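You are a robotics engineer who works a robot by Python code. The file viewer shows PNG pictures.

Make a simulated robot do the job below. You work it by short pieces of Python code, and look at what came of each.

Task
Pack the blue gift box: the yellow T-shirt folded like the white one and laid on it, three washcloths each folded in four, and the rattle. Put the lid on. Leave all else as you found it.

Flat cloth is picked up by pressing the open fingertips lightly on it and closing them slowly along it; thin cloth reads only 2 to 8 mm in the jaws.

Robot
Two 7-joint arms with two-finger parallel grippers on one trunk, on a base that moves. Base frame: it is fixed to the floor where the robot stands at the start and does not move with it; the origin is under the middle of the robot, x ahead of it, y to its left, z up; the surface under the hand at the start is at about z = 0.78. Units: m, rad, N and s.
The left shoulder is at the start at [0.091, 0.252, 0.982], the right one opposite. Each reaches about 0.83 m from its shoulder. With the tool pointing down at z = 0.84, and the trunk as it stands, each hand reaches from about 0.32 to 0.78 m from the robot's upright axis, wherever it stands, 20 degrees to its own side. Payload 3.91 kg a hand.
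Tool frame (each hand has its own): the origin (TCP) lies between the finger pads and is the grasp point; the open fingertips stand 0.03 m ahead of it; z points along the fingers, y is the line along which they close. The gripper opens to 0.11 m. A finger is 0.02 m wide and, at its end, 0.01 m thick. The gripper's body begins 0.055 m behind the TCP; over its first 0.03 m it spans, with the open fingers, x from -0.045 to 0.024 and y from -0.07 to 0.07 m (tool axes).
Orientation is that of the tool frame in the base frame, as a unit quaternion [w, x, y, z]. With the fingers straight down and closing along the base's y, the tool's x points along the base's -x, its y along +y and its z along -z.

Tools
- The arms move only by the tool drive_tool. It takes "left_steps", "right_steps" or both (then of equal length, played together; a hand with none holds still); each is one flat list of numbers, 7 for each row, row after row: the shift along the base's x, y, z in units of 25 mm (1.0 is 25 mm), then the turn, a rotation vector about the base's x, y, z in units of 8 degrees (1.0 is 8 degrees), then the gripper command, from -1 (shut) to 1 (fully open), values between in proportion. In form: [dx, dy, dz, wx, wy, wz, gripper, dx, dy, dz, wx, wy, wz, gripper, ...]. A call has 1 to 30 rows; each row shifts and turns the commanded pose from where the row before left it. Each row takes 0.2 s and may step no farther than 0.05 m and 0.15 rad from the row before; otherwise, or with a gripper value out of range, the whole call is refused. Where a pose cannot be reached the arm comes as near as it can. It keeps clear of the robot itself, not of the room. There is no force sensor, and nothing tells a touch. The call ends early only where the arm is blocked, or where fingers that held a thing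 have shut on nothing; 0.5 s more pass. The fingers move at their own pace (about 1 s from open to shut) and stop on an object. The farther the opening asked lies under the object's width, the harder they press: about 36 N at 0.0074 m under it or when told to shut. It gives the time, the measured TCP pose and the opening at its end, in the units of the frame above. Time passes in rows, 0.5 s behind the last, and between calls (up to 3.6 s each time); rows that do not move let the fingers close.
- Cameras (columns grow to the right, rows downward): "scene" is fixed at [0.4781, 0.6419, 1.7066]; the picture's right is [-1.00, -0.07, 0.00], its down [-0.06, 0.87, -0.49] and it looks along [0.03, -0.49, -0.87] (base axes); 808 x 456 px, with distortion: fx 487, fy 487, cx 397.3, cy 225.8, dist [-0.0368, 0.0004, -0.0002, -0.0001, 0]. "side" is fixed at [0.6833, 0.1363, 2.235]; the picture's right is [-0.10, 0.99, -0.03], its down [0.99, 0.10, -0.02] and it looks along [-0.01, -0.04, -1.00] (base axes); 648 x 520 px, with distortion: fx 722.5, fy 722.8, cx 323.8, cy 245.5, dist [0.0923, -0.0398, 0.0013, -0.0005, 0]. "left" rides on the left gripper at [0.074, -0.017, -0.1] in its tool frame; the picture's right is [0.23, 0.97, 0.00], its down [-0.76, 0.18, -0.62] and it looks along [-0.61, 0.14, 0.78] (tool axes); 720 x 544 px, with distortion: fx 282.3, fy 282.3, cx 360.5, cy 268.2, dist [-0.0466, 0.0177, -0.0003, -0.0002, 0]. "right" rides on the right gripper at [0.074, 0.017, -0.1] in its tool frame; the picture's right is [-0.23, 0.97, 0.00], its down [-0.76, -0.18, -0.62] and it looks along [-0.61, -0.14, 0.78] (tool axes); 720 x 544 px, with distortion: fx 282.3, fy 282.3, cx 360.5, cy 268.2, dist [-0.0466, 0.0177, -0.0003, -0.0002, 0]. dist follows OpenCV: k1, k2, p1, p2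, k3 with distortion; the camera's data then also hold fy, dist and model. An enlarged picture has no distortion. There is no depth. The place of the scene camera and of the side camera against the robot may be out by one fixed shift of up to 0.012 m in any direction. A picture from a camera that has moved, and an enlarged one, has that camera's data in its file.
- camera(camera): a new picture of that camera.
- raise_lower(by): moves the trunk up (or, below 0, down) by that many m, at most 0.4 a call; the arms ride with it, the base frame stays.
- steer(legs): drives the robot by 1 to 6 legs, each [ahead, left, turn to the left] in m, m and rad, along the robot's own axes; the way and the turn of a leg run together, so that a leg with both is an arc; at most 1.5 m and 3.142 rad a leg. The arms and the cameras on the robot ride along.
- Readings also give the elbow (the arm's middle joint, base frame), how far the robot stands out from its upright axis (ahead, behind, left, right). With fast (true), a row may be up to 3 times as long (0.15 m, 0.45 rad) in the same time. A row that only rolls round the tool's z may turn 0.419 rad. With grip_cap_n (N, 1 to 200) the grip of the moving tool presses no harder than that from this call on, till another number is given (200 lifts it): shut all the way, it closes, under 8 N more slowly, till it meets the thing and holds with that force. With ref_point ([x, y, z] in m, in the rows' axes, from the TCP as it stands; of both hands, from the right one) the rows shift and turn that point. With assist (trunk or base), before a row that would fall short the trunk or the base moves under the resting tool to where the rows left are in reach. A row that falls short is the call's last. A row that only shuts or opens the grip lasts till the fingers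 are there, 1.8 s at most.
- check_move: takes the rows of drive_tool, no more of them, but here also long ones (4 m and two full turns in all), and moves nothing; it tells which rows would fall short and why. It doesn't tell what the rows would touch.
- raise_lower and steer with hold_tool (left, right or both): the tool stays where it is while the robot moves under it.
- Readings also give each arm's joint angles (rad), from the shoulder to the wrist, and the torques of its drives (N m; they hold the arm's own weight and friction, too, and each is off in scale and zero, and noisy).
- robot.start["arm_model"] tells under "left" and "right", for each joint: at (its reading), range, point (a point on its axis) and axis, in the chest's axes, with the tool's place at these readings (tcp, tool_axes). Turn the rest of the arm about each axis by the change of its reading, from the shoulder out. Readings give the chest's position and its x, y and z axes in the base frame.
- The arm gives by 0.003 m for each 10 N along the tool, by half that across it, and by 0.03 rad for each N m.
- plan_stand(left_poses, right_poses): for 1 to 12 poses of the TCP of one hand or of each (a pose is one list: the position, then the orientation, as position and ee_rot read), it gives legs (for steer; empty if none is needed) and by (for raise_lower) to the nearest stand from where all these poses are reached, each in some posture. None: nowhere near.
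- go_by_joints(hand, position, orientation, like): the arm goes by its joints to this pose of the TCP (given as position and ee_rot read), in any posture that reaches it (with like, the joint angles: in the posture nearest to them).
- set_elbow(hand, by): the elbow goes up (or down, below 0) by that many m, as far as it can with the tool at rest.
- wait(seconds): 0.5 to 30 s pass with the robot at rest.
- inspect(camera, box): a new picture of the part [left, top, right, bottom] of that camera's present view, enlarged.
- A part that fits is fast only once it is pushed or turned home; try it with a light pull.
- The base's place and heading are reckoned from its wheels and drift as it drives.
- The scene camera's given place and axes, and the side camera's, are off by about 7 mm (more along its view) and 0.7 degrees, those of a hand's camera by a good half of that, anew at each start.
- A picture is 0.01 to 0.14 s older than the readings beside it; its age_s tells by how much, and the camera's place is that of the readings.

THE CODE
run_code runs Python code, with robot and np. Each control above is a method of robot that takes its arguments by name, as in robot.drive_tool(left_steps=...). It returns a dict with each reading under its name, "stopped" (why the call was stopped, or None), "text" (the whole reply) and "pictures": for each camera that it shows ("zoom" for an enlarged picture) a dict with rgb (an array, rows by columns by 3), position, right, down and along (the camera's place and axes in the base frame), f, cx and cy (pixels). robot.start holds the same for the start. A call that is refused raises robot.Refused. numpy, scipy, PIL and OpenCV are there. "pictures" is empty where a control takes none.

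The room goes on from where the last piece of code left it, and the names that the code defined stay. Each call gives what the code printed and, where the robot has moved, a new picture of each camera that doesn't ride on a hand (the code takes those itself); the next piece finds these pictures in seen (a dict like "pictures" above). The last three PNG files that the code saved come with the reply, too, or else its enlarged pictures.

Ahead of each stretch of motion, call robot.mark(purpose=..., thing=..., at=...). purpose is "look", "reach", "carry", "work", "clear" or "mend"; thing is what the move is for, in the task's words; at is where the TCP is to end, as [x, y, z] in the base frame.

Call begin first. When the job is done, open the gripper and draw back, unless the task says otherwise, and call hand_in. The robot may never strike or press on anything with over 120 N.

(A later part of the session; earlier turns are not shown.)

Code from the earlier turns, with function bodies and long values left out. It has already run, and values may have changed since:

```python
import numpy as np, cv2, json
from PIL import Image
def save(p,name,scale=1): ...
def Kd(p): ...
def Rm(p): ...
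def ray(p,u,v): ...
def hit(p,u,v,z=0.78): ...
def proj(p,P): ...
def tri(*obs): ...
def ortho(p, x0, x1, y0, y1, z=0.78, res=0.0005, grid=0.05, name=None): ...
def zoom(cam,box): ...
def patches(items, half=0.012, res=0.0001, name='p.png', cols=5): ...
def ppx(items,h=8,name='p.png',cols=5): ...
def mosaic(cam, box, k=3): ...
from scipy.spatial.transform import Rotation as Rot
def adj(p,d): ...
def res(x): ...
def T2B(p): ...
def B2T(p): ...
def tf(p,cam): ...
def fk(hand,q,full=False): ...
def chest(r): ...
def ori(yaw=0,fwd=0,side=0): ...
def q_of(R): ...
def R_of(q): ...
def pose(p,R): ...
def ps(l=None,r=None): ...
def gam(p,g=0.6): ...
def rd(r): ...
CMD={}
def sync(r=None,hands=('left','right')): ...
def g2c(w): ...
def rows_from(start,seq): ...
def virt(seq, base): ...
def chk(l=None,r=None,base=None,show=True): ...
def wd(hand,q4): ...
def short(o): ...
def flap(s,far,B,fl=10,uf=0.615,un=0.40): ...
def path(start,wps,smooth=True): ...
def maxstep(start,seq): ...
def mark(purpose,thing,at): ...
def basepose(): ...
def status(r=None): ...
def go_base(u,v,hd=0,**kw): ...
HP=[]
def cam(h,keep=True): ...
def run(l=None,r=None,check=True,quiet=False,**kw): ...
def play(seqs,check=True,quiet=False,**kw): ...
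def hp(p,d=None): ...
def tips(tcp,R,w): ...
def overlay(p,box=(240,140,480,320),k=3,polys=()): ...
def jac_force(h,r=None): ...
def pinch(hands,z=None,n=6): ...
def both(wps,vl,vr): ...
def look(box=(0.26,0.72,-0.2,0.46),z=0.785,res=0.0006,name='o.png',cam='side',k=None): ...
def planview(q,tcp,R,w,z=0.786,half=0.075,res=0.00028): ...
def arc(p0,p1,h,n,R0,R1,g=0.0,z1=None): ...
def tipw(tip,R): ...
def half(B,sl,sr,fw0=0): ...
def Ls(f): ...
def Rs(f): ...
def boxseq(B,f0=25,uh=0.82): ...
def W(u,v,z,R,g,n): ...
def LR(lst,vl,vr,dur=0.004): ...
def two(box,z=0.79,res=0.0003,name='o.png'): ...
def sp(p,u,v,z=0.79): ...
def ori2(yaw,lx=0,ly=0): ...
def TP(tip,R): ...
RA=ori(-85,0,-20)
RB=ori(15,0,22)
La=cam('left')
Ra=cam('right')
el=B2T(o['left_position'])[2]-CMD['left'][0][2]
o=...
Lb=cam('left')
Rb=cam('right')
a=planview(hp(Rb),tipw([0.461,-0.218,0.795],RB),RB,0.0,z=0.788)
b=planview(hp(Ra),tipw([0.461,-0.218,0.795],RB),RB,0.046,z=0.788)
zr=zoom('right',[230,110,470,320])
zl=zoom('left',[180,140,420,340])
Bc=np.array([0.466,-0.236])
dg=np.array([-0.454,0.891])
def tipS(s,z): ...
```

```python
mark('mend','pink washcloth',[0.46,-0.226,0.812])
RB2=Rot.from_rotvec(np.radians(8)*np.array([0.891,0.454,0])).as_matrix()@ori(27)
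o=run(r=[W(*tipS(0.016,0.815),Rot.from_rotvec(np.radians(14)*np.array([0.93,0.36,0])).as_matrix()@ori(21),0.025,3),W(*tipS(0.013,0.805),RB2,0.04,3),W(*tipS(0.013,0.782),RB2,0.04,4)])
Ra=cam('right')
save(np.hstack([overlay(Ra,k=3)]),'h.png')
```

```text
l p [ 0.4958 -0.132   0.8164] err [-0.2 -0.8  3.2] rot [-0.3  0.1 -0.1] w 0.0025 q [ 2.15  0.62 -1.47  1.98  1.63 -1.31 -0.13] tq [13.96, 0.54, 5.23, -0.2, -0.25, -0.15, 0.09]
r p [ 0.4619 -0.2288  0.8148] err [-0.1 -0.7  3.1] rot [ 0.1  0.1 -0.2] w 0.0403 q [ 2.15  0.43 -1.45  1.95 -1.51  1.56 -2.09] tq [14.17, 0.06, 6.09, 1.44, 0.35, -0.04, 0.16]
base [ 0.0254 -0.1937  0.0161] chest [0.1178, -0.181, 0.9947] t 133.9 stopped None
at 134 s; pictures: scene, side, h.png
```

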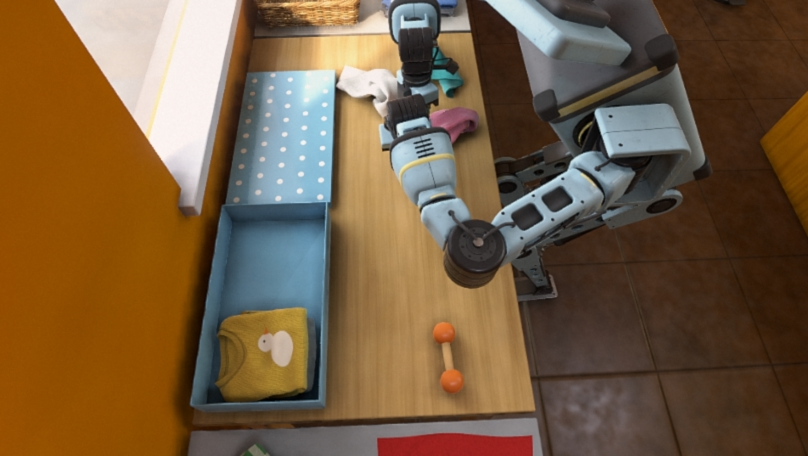

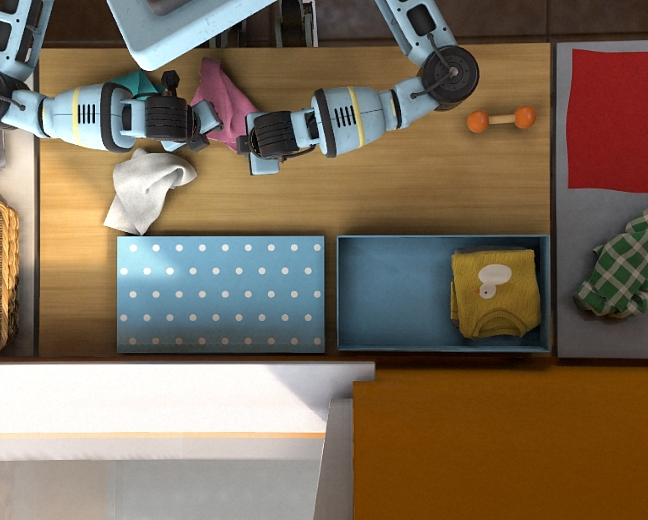

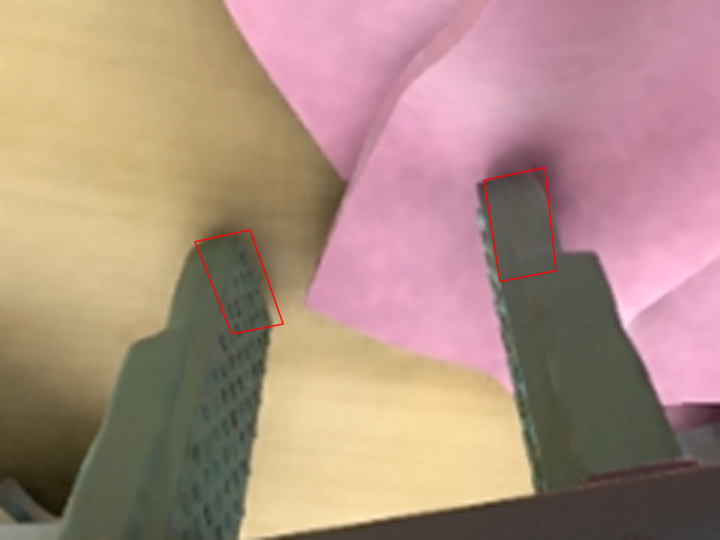

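```python
o=run(r=[W(*tipS(0.012,0.7805),RB2,0.015,5),W(*tipS(0.012,0.780),RB2,0.0,1),W(*tipS(0.012,0.780),RB2,0.0,1)])
Ra=cam('right');La=cam('left')
zr=zoom('right',[230,110,470,320]); zl=zoom('left',[180,140,420,340]); save(np.hstack([gam(zl,0.8),gam(zr,0.8)]),'h.png')
```

```text
l p [ 0.4955 -0.1323  0.8164] err [-0.5 -1.1  3.2] rot [-0.4  0.  -0.3] w 0.0025 q [ 2.15  0.61 -1.47  1.98  1.63 -1.31 -0.13] tq [14.53, 1.12, 5.28, -0.25, -0.26, -0.46, 0.12]
r p [ 0.4621 -0.2273  0.8147] err [-0.4  1.7  5. ] rot [ 0.6 -0.2  0.1] w 0.0078 q [ 2.15  0.43 -1.44  1.96 -1.52  1.55 -2.09] tq [13.02, 1.86, 4.36, 0.76, -0.14, 1.06, 0.08]
base [ 0.0254 -0.1937  0.0161] chest [0.1176, -0.1808, 0.9946] t 141.4 stopped None
at 141 s; pictures: scene, side, h.png
```

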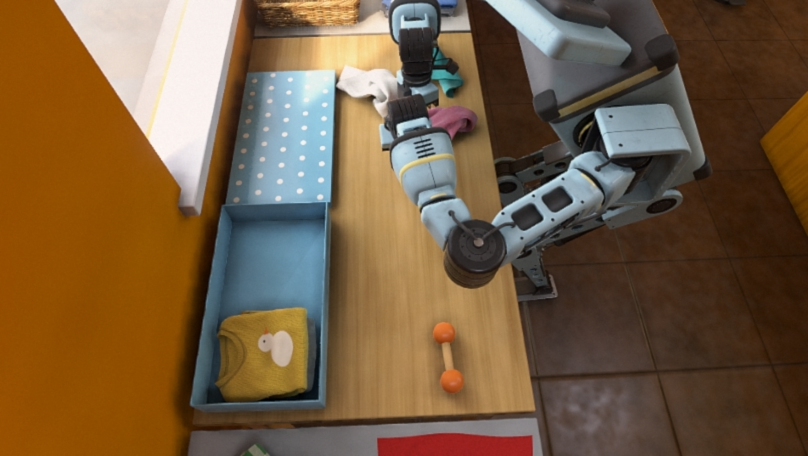

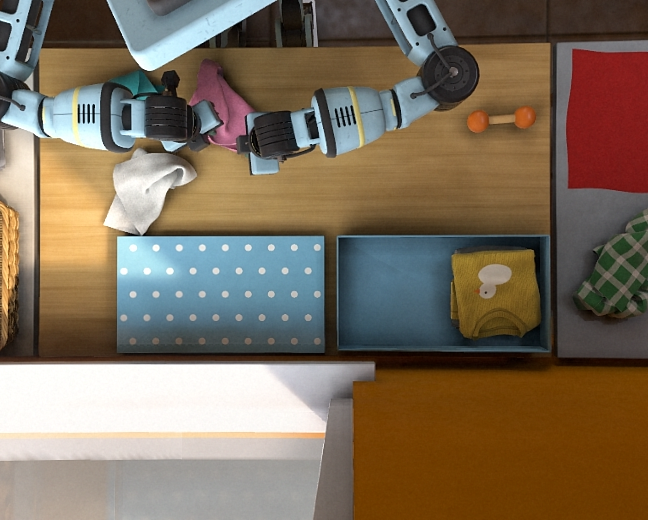

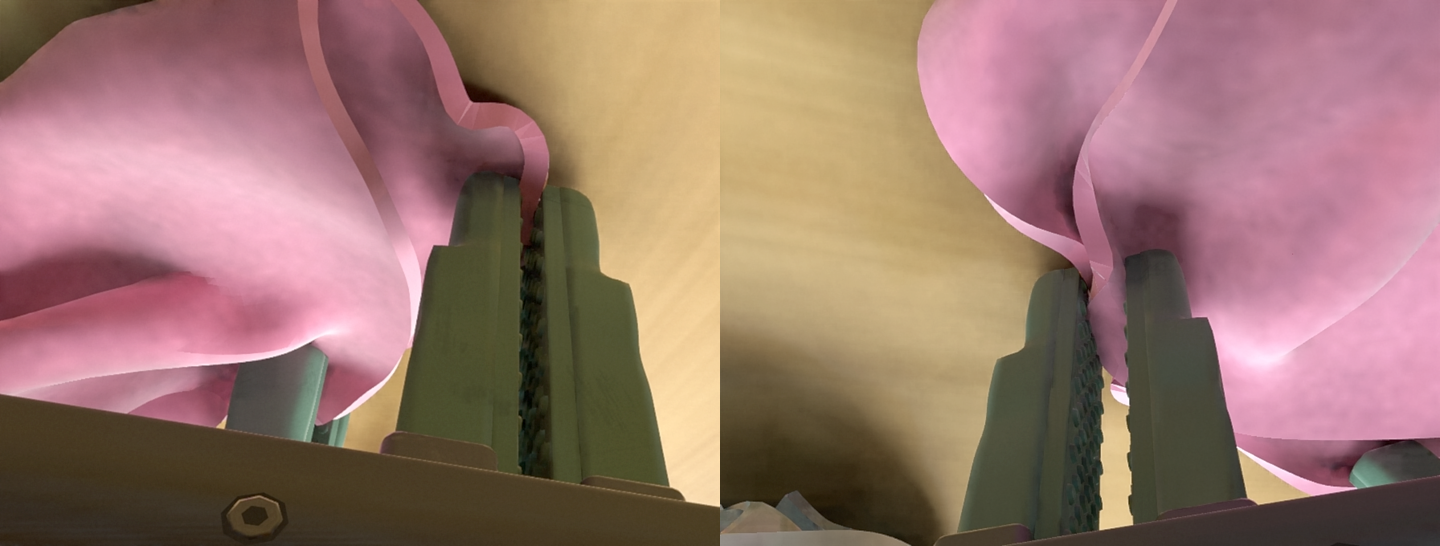

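```python
mark('work','pink washcloth',[0.55,-0.20,1.05])
RA3=ori(-65,0,-22); RB3=ori(27,0,14)
o=run([W(0.50,-0.138,0.82,RA,0,3),W(0.505,-0.125,0.88,RA3,0,4)],[W(0.464,-0.223,0.82,RB2,0,3),W(0.47,-0.212,0.88,RB3,0,4)])
Ra=cam('right');La=cam('left')
zr=zoom('right',[230,110,520,340]); zl=zoom('left',[160,110,450,340]); save(np.hstack([gam(zl,0.8),gam(zr,0.8)]),'h.png')
```

```text
l p [ 0.5044 -0.1154  0.9085] err [-0.6 -1.6  0.7] rot [-0.2  0.2 -0.3] w 0.0025 q [ 2.29  0.65 -1.36  1.92  1.83 -1.42  0.16] tq [17.1, 2.14, 7.63, -1.88, -0.44, -0.11, 0.16]
r p [ 0.4702 -0.2191  0.9097] err [0.2 0.1 0.6] rot [ 0.1 -0.4 -0. ] w 0.0042 q [ 2.26  0.44 -1.29  1.94 -1.41  1.59 -2.08] tq [15.89, 1.02, 8.45, 0.44, 0.63, 0.45, 0.11]
base [ 0.0254 -0.1937 -0.0985] chest [0.1182, -0.1809, 0.996] t 143.4 stopped None
at 144 s; pictures: scene, side, h.png
```

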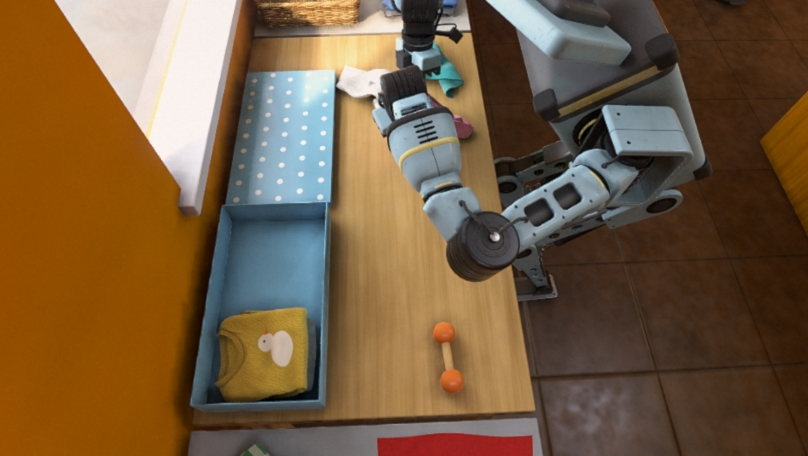

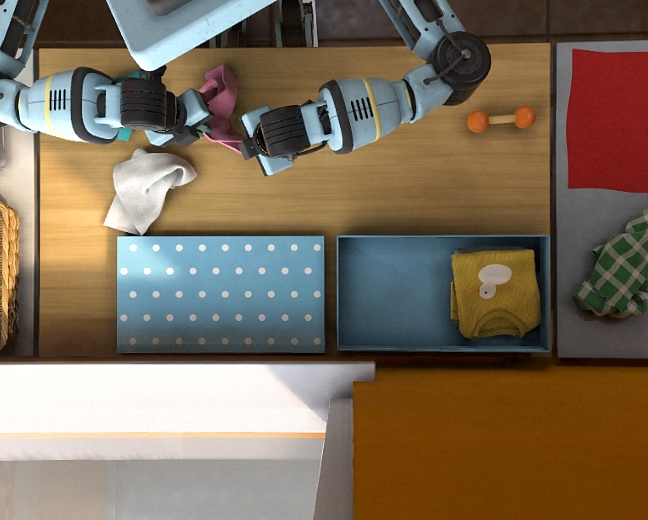

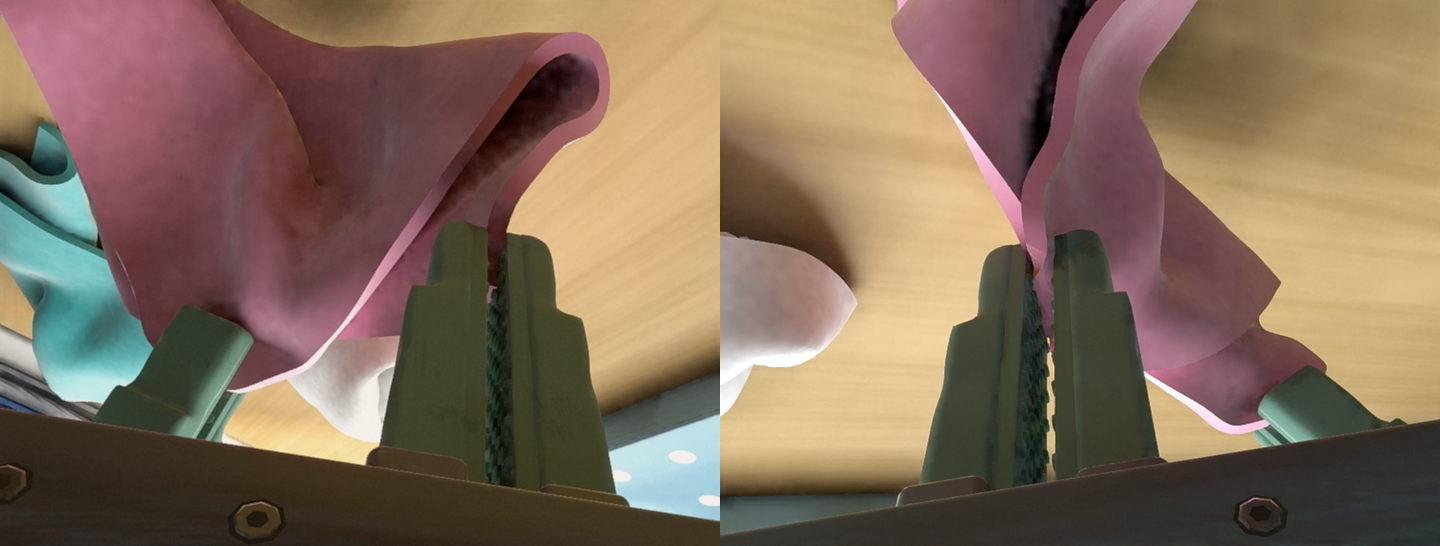

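```python
mark('mend','pink washcloth',[0.48,-0.22,0.99])
o=run(r=[W(0.47,-0.208,0.89,RB3,0,2),W(0.475,-0.208,0.955,RB3,0,7)],grip_cap_n=4)
Ra=cam('right');La=cam('left')
save(np.hstack([La['rgb'],Ra['rgb']]),'h.png')
```

```text
l p [ 0.5048 -0.114   0.9082] err [-0.2 -0.2  0.4] rot [ 0.1  0.  -0.2] w 0.0025 q [ 2.29  0.65 -1.36  1.92  1.83 -1.42  0.16] tq [17.06, -0.63, 7.59, -0.65, 0.19, 0.5, 0.17]
r p [ 0.4749 -0.2158  0.9849] err [-0.1 -0.6  0.8] rot [-0.1 -0.   0.1] w 0.0056 q [ 2.4   0.38 -1.22  1.8  -1.27  1.69 -2.11] tq [17.23, -0.29, 8.03, -1.06, 0.07, -0.29, 0.04]
base [ 0.0253 -0.1937  0.0161] chest [0.1181, -0.181, 0.9955] t 146.0 stopped None
at 146 s; pictures: scene, side, h.png
```

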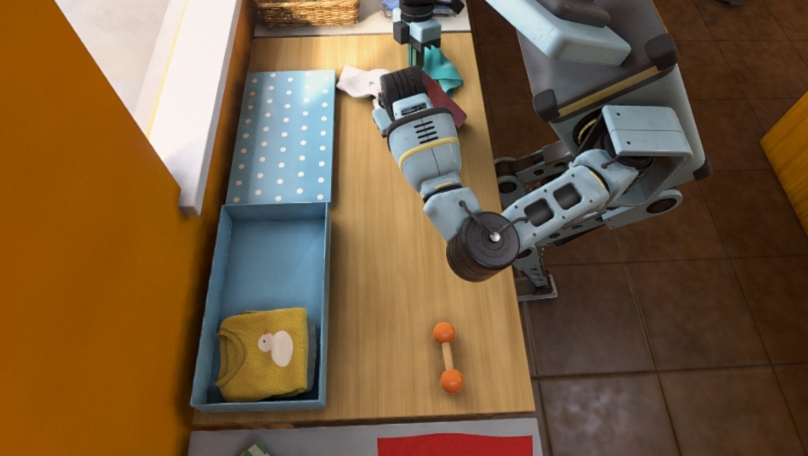

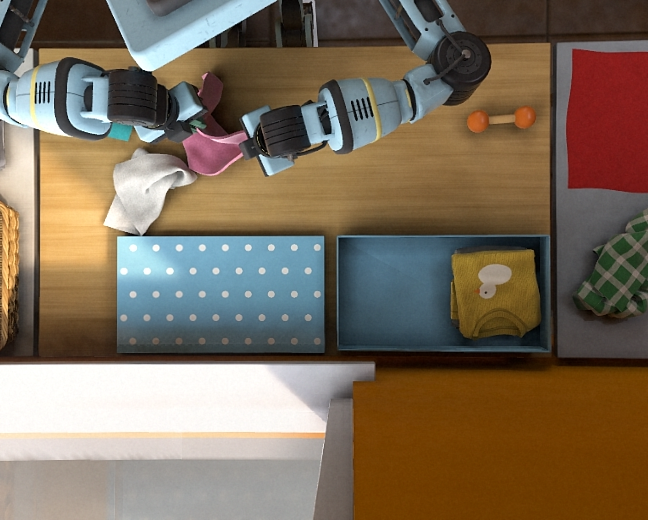

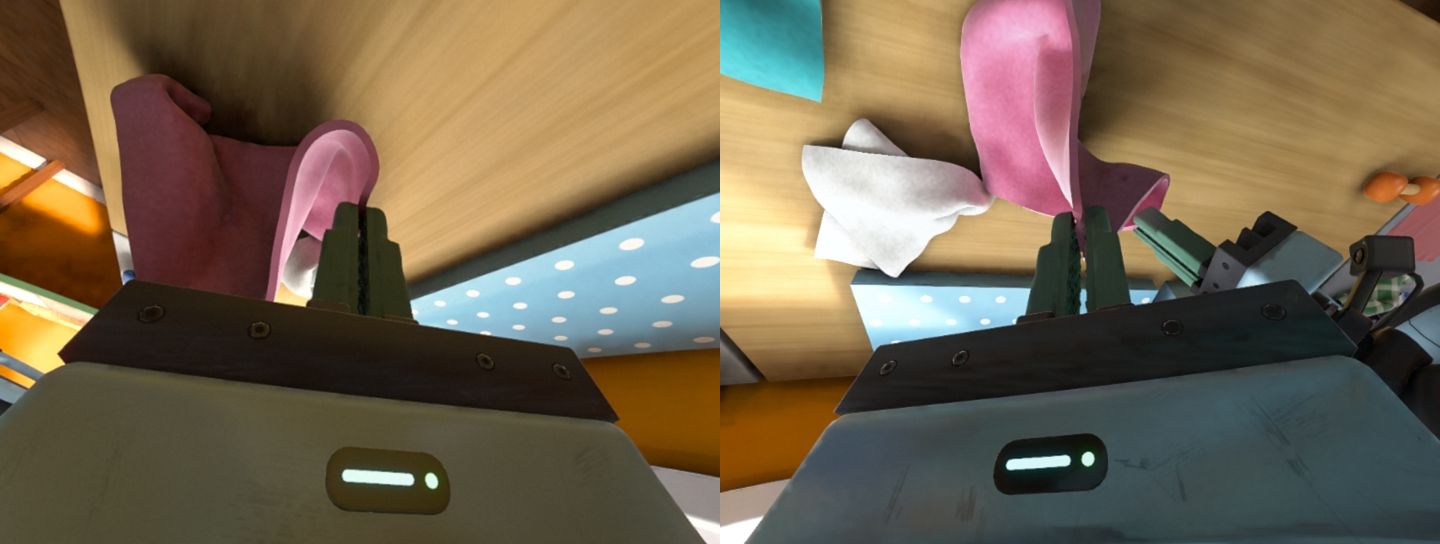

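```python
mark('work','pink washcloth',[0.56,-0.205,1.075])
o=run([W(0.525,-0.06,0.98,ori(0,8,-22),0,9),W(0.56,-0.003,1.05,ori(65,15,-22),0,9)],[W(0.51,-0.205,1.01,ori(34,8,18),0,9),W(0.56,-0.197,1.05,ori(40,15,22),0,9)],grip_cap_n=200)
Ra=cam('right');La=cam('left')
save(np.hstack([La['rgb'],Ra['rgb']]),'h.png')
save(zoom('scene',[310,50,480,230]),'z.png')
```

```text
l p [0.5526 0.0076 1.0776] err [ 0.2 -0.5  0.8] rot [ 0.1  0.2 -0.1] w 0.0025 q [ 2.67  0.83 -1.38  1.68  1.97 -1.58  2.12] tq [15.78, -3.44, 6.61, -1.92, 0.0, 0.58, 0.15]
r p [ 0.5524 -0.2085  1.0767] err [ 0.  -0.4 -0.1] rot [ 0.1 -0.2 -0.2] w 0.0034 q [ 2.5   0.34 -1.13  1.56 -1.44  1.65 -2.53] tq [18.51, 0.38, 7.88, -0.35, -0.06, -0.52, 0.04]
base [ 0.0254 -0.1937  0.0161] chest [0.1183, -0.1812, 0.9954] t 150.7 stopped None
at 152 s; pictures: scene, side, h.png, z.png
```

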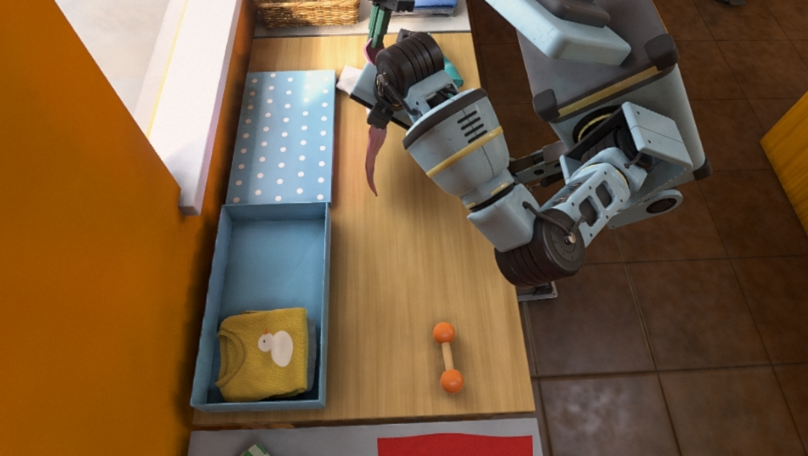

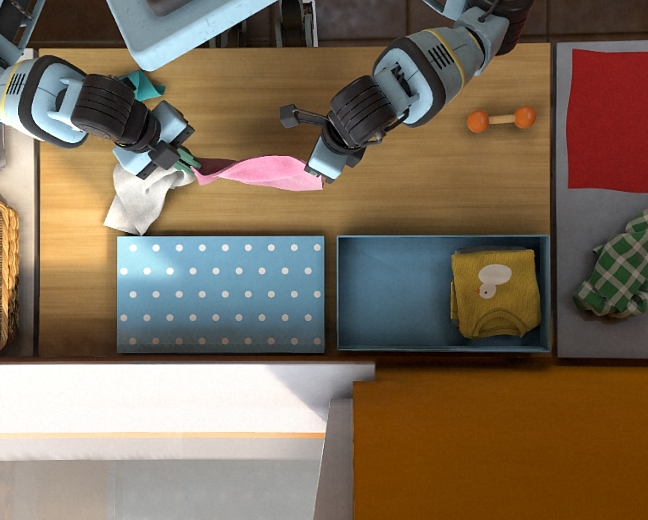

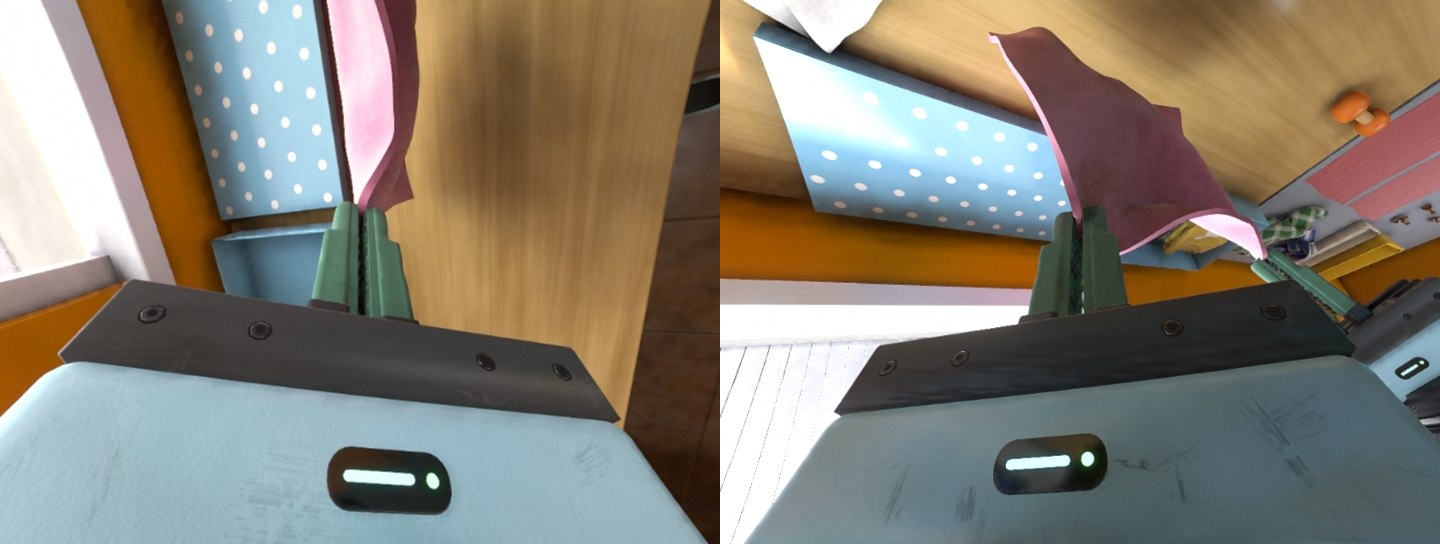

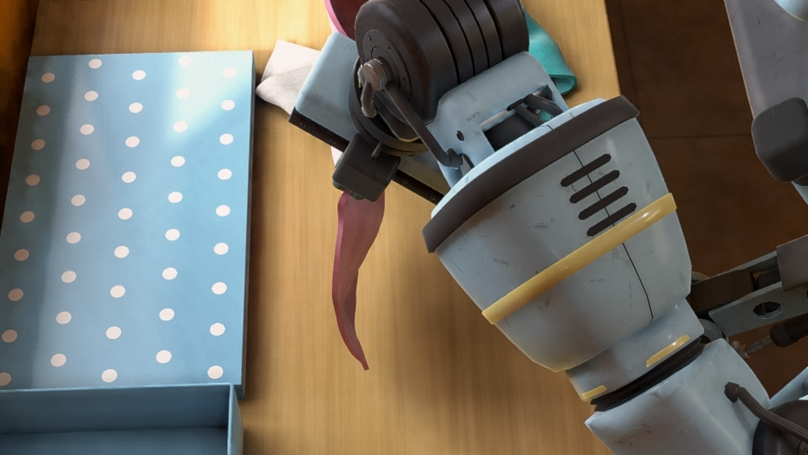

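```python
zc=tf(zoom('scene',[310,50,480,230]),'scene')
print('D',tri((hp(La),413,197),(hp(Ra),458,107),(zc,366,371)))
zs=tf(zoom('side',[170,120,350,230]),'side'); save(zs,'z.png',1.5)
print('C',hit(hp(Ra),272,35,0.81),hit(hp(Ra),272,35,0.83))
```

```text
D (array([0.5635, 0.0049, 0.82  ]), [0.005925939175322236, 0.0025823761227504135, 0.00364118979675318])
C [ 0.5843 -0.2243  0.81  ] [ 0.577  -0.2274  0.83  ]
at 154 s; pictures: z.png
```

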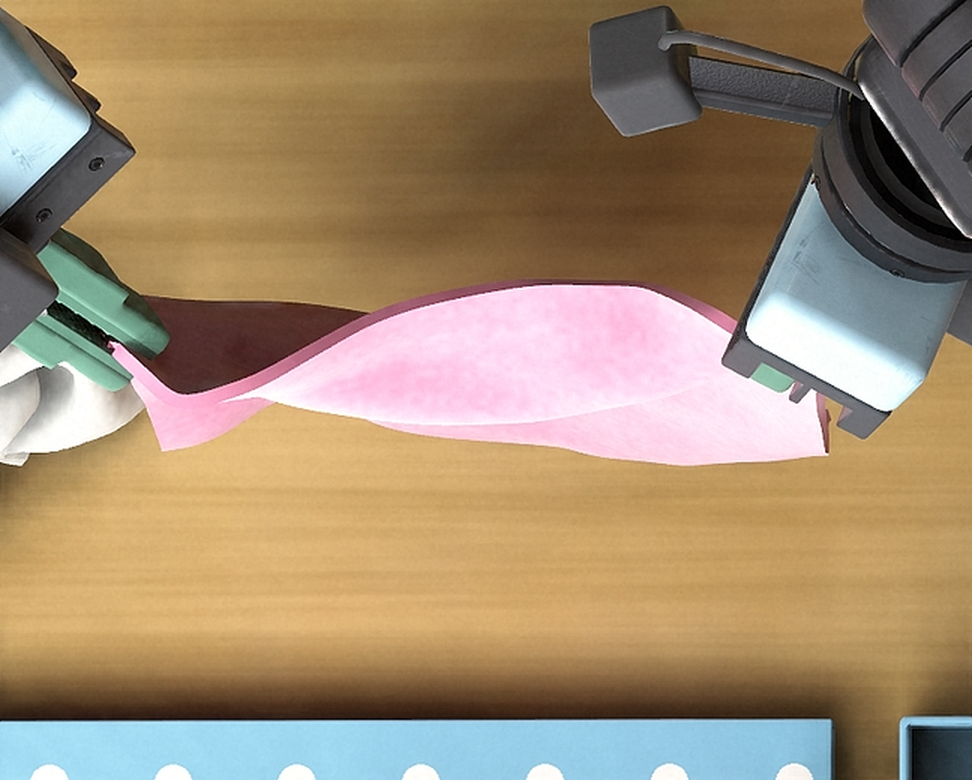

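```python
def lay(vl,vr,yl,yr,zt,u0=0.60,sl=22):
    # zt: tip height at which the lower edge touches
    L=zt-0.785
    lst=[(u0,zt+0.012,15,4),(u0-0.018,zt-0.016,15,3),(u0-0.065,zt-0.062,12,4),(u0-0.15,0.785+L*0.46,5,7)]
    return [W(u,vl,z,ori(yl,f,-sl),0,n) for u,z,f,n in lst],[W(u,vr,z,ori(yr,f,sl),0,n) for u,z,f,n in lst]
mark('work','pink washcloth',[0.45,-0.205,0.92])
o=run(*lay(0.012,-0.195,70,40,1.013,sl=18))
Ra=cam('right');La=cam('left')
save(np.hstack([La['rgb'],Ra['rgb']]),'h.png')
p=look((0.38,0.68,-0.30,0.10),res=0.0005)
```

```text
l p [0.4474 0.0209 0.9181] err [ 0.  -0.3 -0.2] rot [-0.   0.4 -0.1] w 0.0025 q [ 2.47  1.1  -1.48  2.22  1.92 -1.44  2.38] tq [11.6, -2.71, 6.37, -2.28, 0.22, 0.29, 0.1]
r p [ 0.4475 -0.2046  0.9178] err [ 0.  -0.3 -0.5] rot [ 0.1  0.1 -0.1] w 0.0034 q [ 2.27  0.44 -1.27  2.06 -1.48  1.52 -2.2 ] tq [15.3, -0.14, 8.56, -0.82, 0.13, -0.31, 0.0]
base [ 0.0253 -0.1937  0.0161] chest [0.1175, -0.1808, 0.9974] t 157.9 stopped None
at 158 s; pictures: scene, side, h.png, o.png
```

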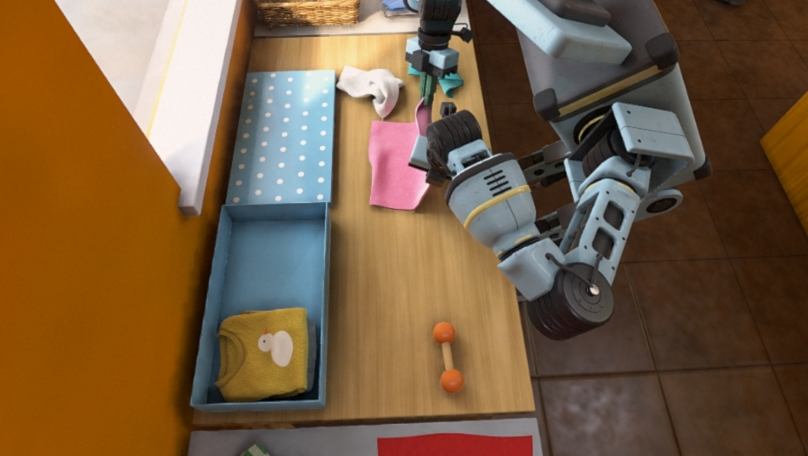

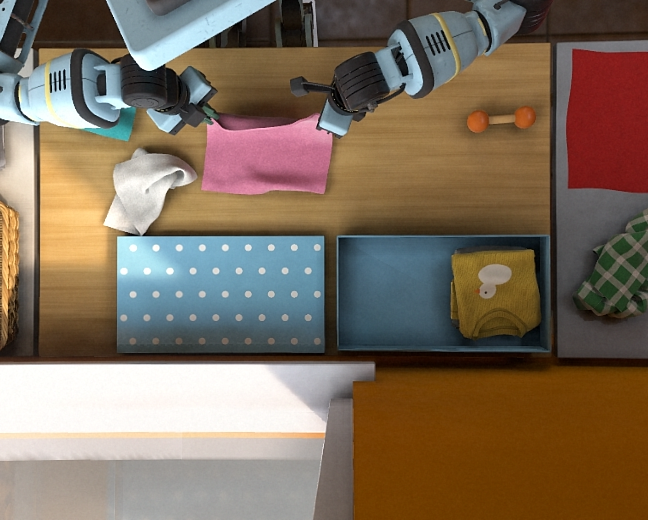

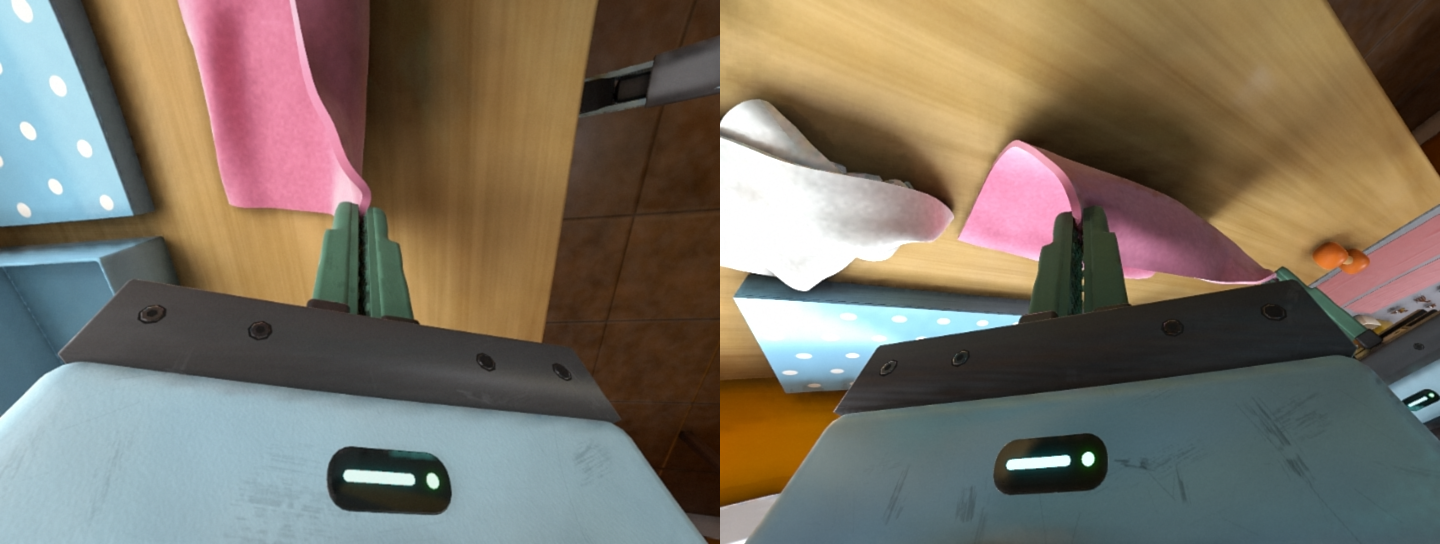

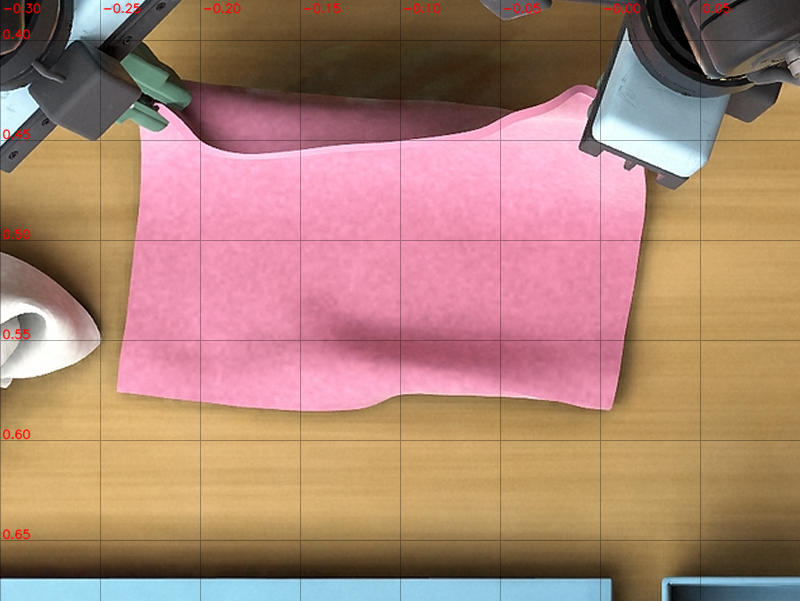

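```python
save(np.hstack([zoom('scene',[350,110,440,220])['rgb'][:,150:650],zoom('left',[150,0,330,230])['rgb'][:456,100:650]]),'z.png')
```

```text
Traceback (most recent call last):
  File "code64", line 2, in <module>
    save(np.hstack([zoom('scene',[350,110,440,220])['rgb'][:,150:650],zoom('left',[150,0,330,230])['rgb'][:456,100:650]]),'z.png')
         ~~~~~~~~~^^^^^^^^^^^^^^^^^^^^^^^^^^^^^^^^^^^^^^^^^^^^^^^^^^^^^^^^^^^^^^^^^^^^^^^^^^^^^^^^^^^^^^^^^^^^^^^^^^^^^^^
ValueError: all the input array dimensions except for the concatenation axis must match exactly, but along dimension 0, the array at index 0 has size 455 and the array at index 1 has size 456
at 158 s; pictures: 376_zoom.png, 377_zoom.png
```

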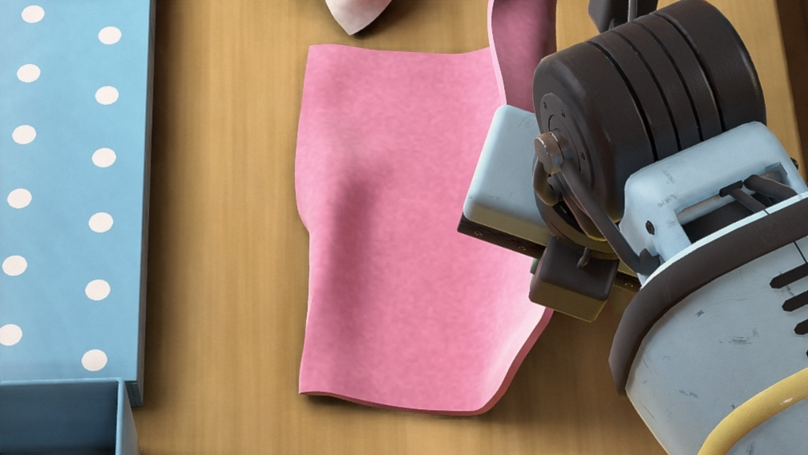

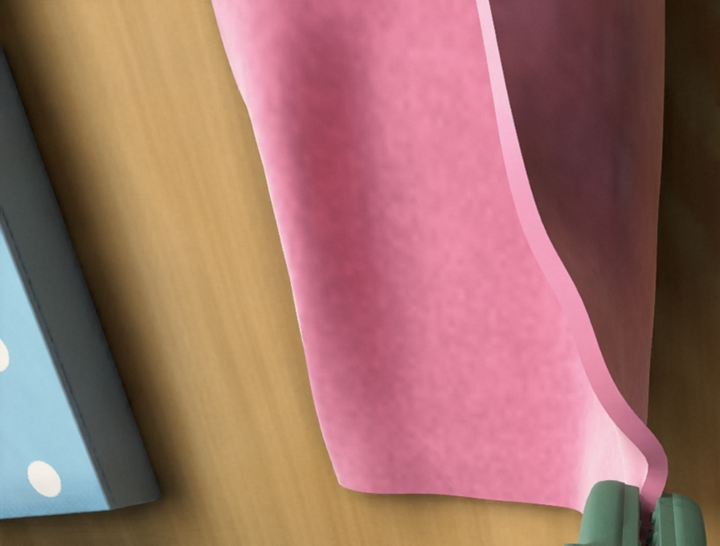

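```python
mark('work','pink washcloth',[0.555,-0.228,0.826])
o=run([W(0.49,0.005,0.878,ori(72,3,-15),0,3),W(0.54,-0.007,0.84,ori(76,0,-12),0,4),W(0.564,-0.013,0.80,ori(80,0,-10),0,5)],
      [W(0.487,-0.202,0.878,ori(42,3,15),0,3),W(0.533,-0.214,0.84,ori(45,0,12),0,4),W(0.555,-0.220,0.797,ori(45,0,10),0,5)])
Ra=cam('right');La=cam('left')
save(np.hstack([La['rgb'],Ra['rgb']]),'h.png')
p=look((0.38,0.68,-0.30,0.10),res=0.0005)
```

```text
l p [ 0.5639 -0.0084  0.831 ] err [-0.1 -0.6  1.5] rot [-0.2 -0.1 -0.1] w 0.0025 q [ 2.33  0.77 -1.63  1.77  1.75 -1.42  2.39] tq [16.17, 0.24, 7.24, -0.47, 0.03, 0.17, 0.12]
r p [ 0.5548 -0.2253  0.8265] err [-0.2 -0.1 -0. ] rot [-0.  0.  0.] w 0.0034 q [ 2.14  0.38 -1.4   1.65 -1.57  1.55 -2.66] tq [19.23, -0.25, 8.91, 0.63, 0.12, 0.04, 0.02]
base [ 0.0253 -0.1937  0.0161] chest [0.1175, -0.1808, 0.9971] t 160.9 stopped None
at 161 s; pictures: scene, side, h.png, o.png
```

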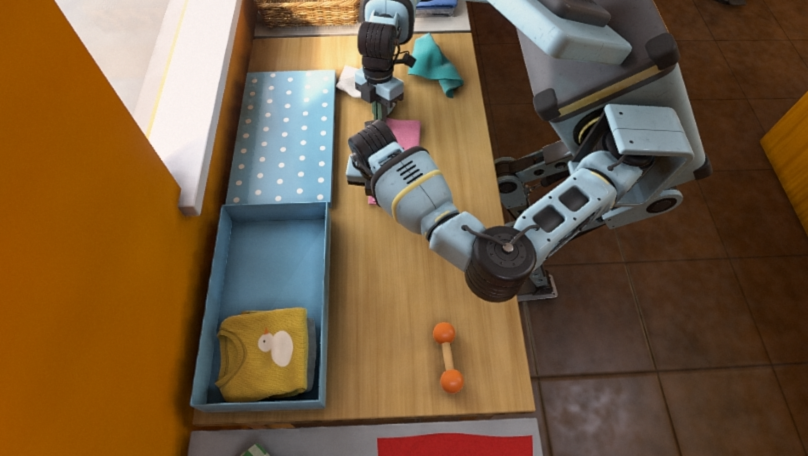

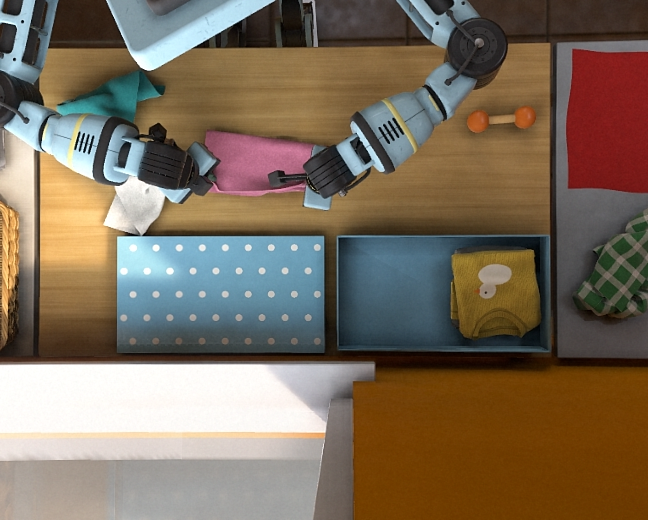

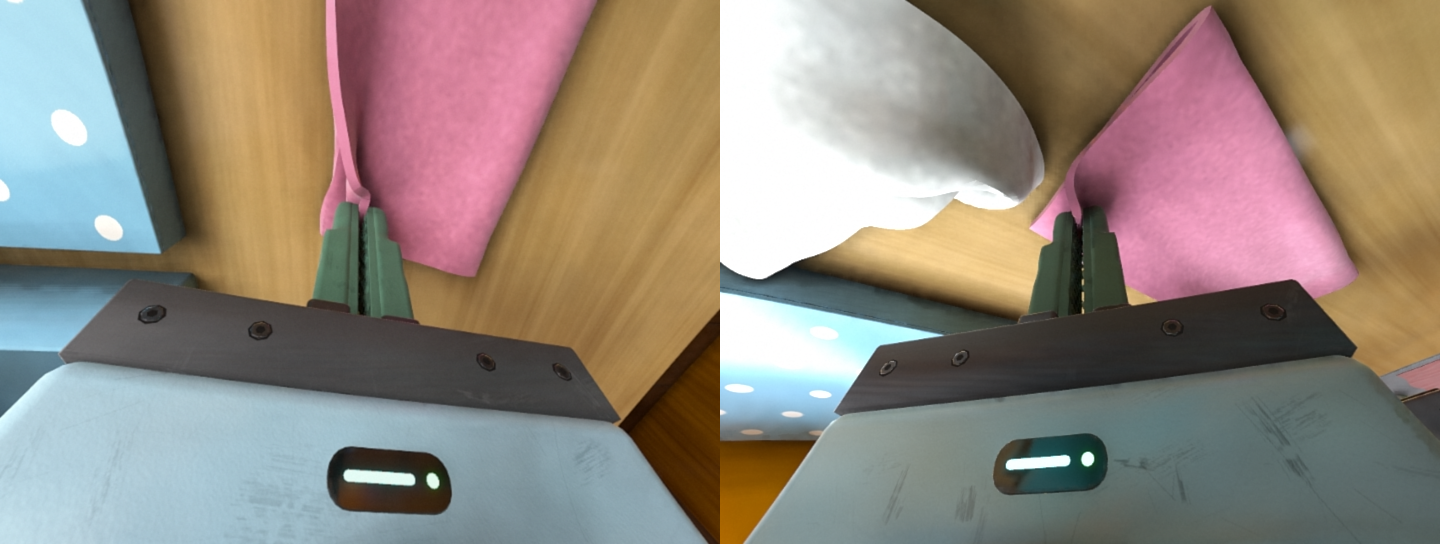

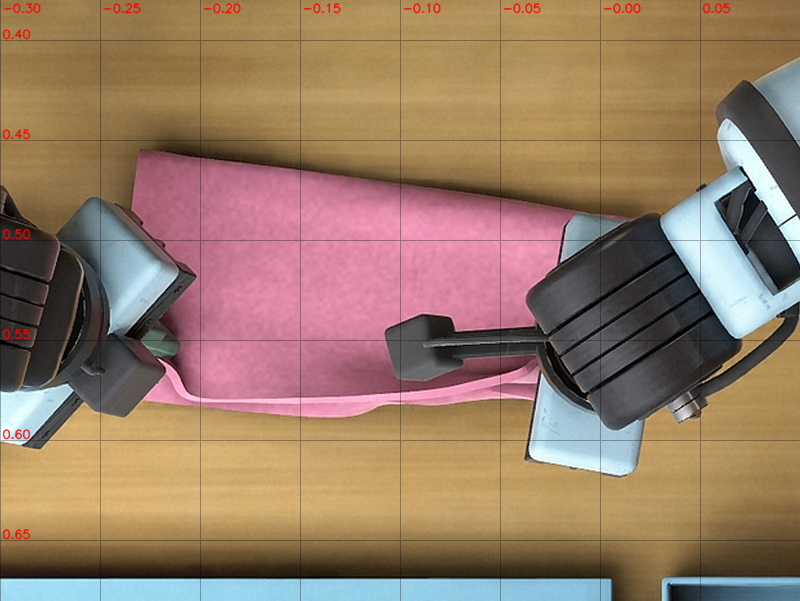

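```python
import glob
im=np.array(Image.open('376_zoom.png').convert('RGB'))[320:440,270:420]
a=cv2.resize(gam({'rgb':im},0.7),None,fx=4.5,fy=4.5,interpolation=cv2.INTER_CUBIC)
z=zoom('scene',[360,185,400,215]); save(gam(z,0.7),'z2.png'); save(a,'z.png')
z=zoom('left',[290,120,500,300]); save(gam(z,0.8),'z3.png')
```

```text
Traceback (most recent call last):
  File "code66", line 3, in <module>
    im=np.array(Image.open('376_zoom.png').convert('RGB'))[320:440,270:420]
                ~~~~~~~~~~^^^^^^^^^^^^^^^^
FileNotFoundError: [Errno 2] No such file or directory: '376_zoom.png'
at 161 s; pictures: none, as the robot has not moved
```

```python
z=zoom('scene',[355,180,425,220]); save(gam(z,0.7),'z2.png')
z=zoom('left',[290,120,500,300]); save(gam(z,0.8),'z3.png')
prev=[p for p in HP if p['hand']=='left'][-2]
a=ortho(hp(prev),0.44,0.64,-0.16,0.06,z=0.788,res=0.0004,grid=0.02); b=ortho(hp(La),0.44,0.64,-0.16,0.06,z=0.788,res=0.0004,grid=0.02)
save(np.hstack([a,b]),'z.png')
```

```text
at 161 s; pictures: z2.png, z3.png, z.png
```

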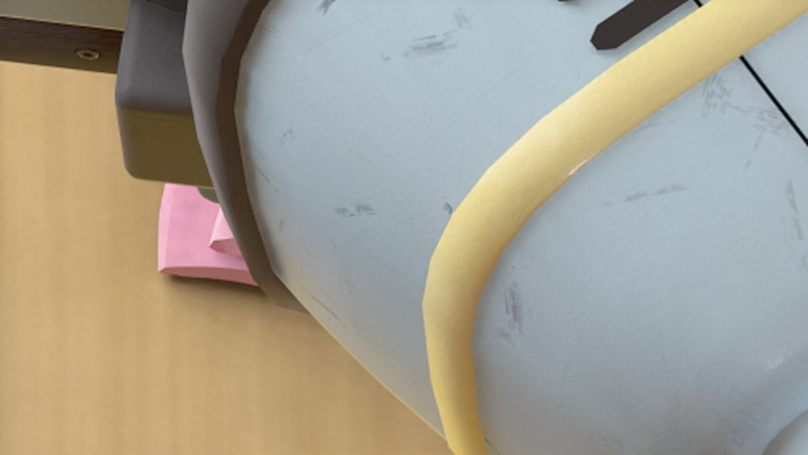

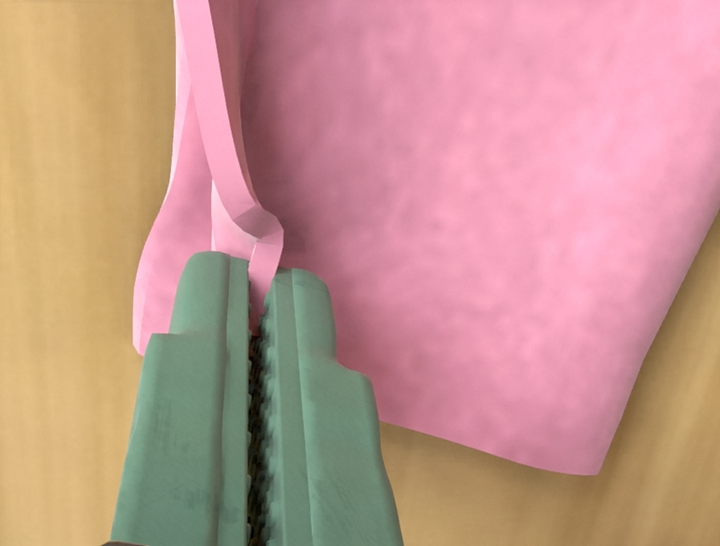

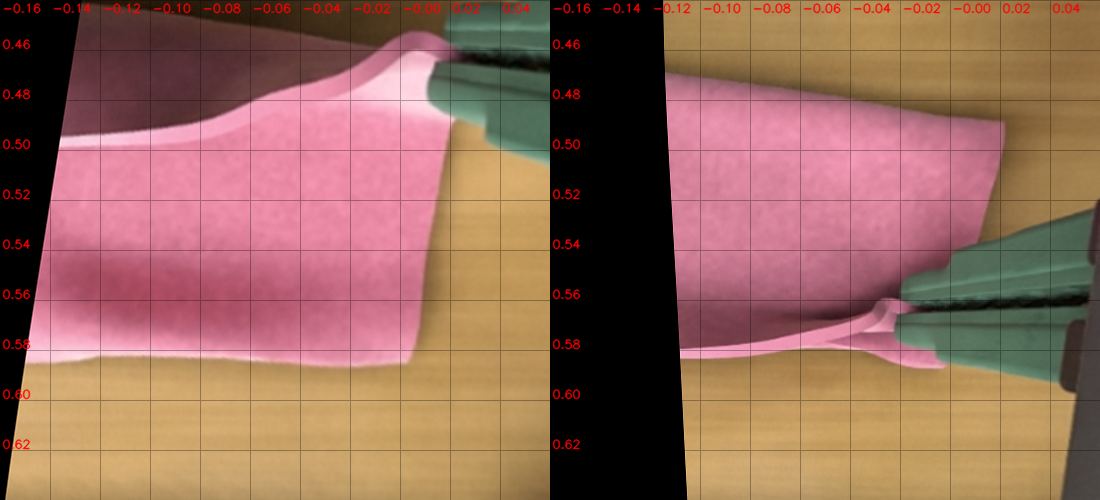

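```python
mark('clear','pink washcloth',[0.575,-0.25,0.87])
o=run([W(0.549,-0.012,0.804,ori(80,0,-10),0,3),W(0.556,-0.010,0.804,ori(80,3,-10),0.035,3),W(0.585,0.0,0.812,ori(80,8,-10),0.04,3),W(0.59,0.03,0.86,ori(70,8,-10),0.04,3)],
      [W(0.555,-0.220,0.798,ori(45,0,10),0,3),W(0.562,-0.227,0.803,ori(45,0,10),0.028,3),W(0.562,-0.227,0.83,ori(45,0,10),0.035,3),W(0.54,-0.26,0.885,ori(35,0,10),0.04,3)])
Ra=cam('right');La=cam('left')
save(np.hstack([La['rgb'],Ra['rgb']]),'h.png')
p=look((0.38,0.68,-0.30,0.10),res=0.0005,z=0.79)
```

```text
l p [0.5853 0.0347 0.8896] err [-0.5 -0.5  0.3] rot [-0.2  0.3 -0. ] w 0.0386 q [ 2.42  0.86 -1.58  1.76  1.74 -1.47  2.14] tq [17.02, -1.93, 7.92, -1.04, 0.06, 0.35, 0.1]
r p [ 0.5393 -0.2652  0.9142] err [-0.7 -0.  -0.3] rot [-0.  -0.2  0.3] w 0.0412 q [ 2.29  0.47 -1.31  1.72 -1.41  1.68 -2.48] tq [18.15, -0.11, 8.78, -0.15, 0.29, -0.08, 0.01]
base [ 0.0253 -0.1937  0.0161] chest [0.1181, -0.1811, 0.9953] t 164.1 stopped None
at 164 s; pictures: scene, side, h.png, o.png
```

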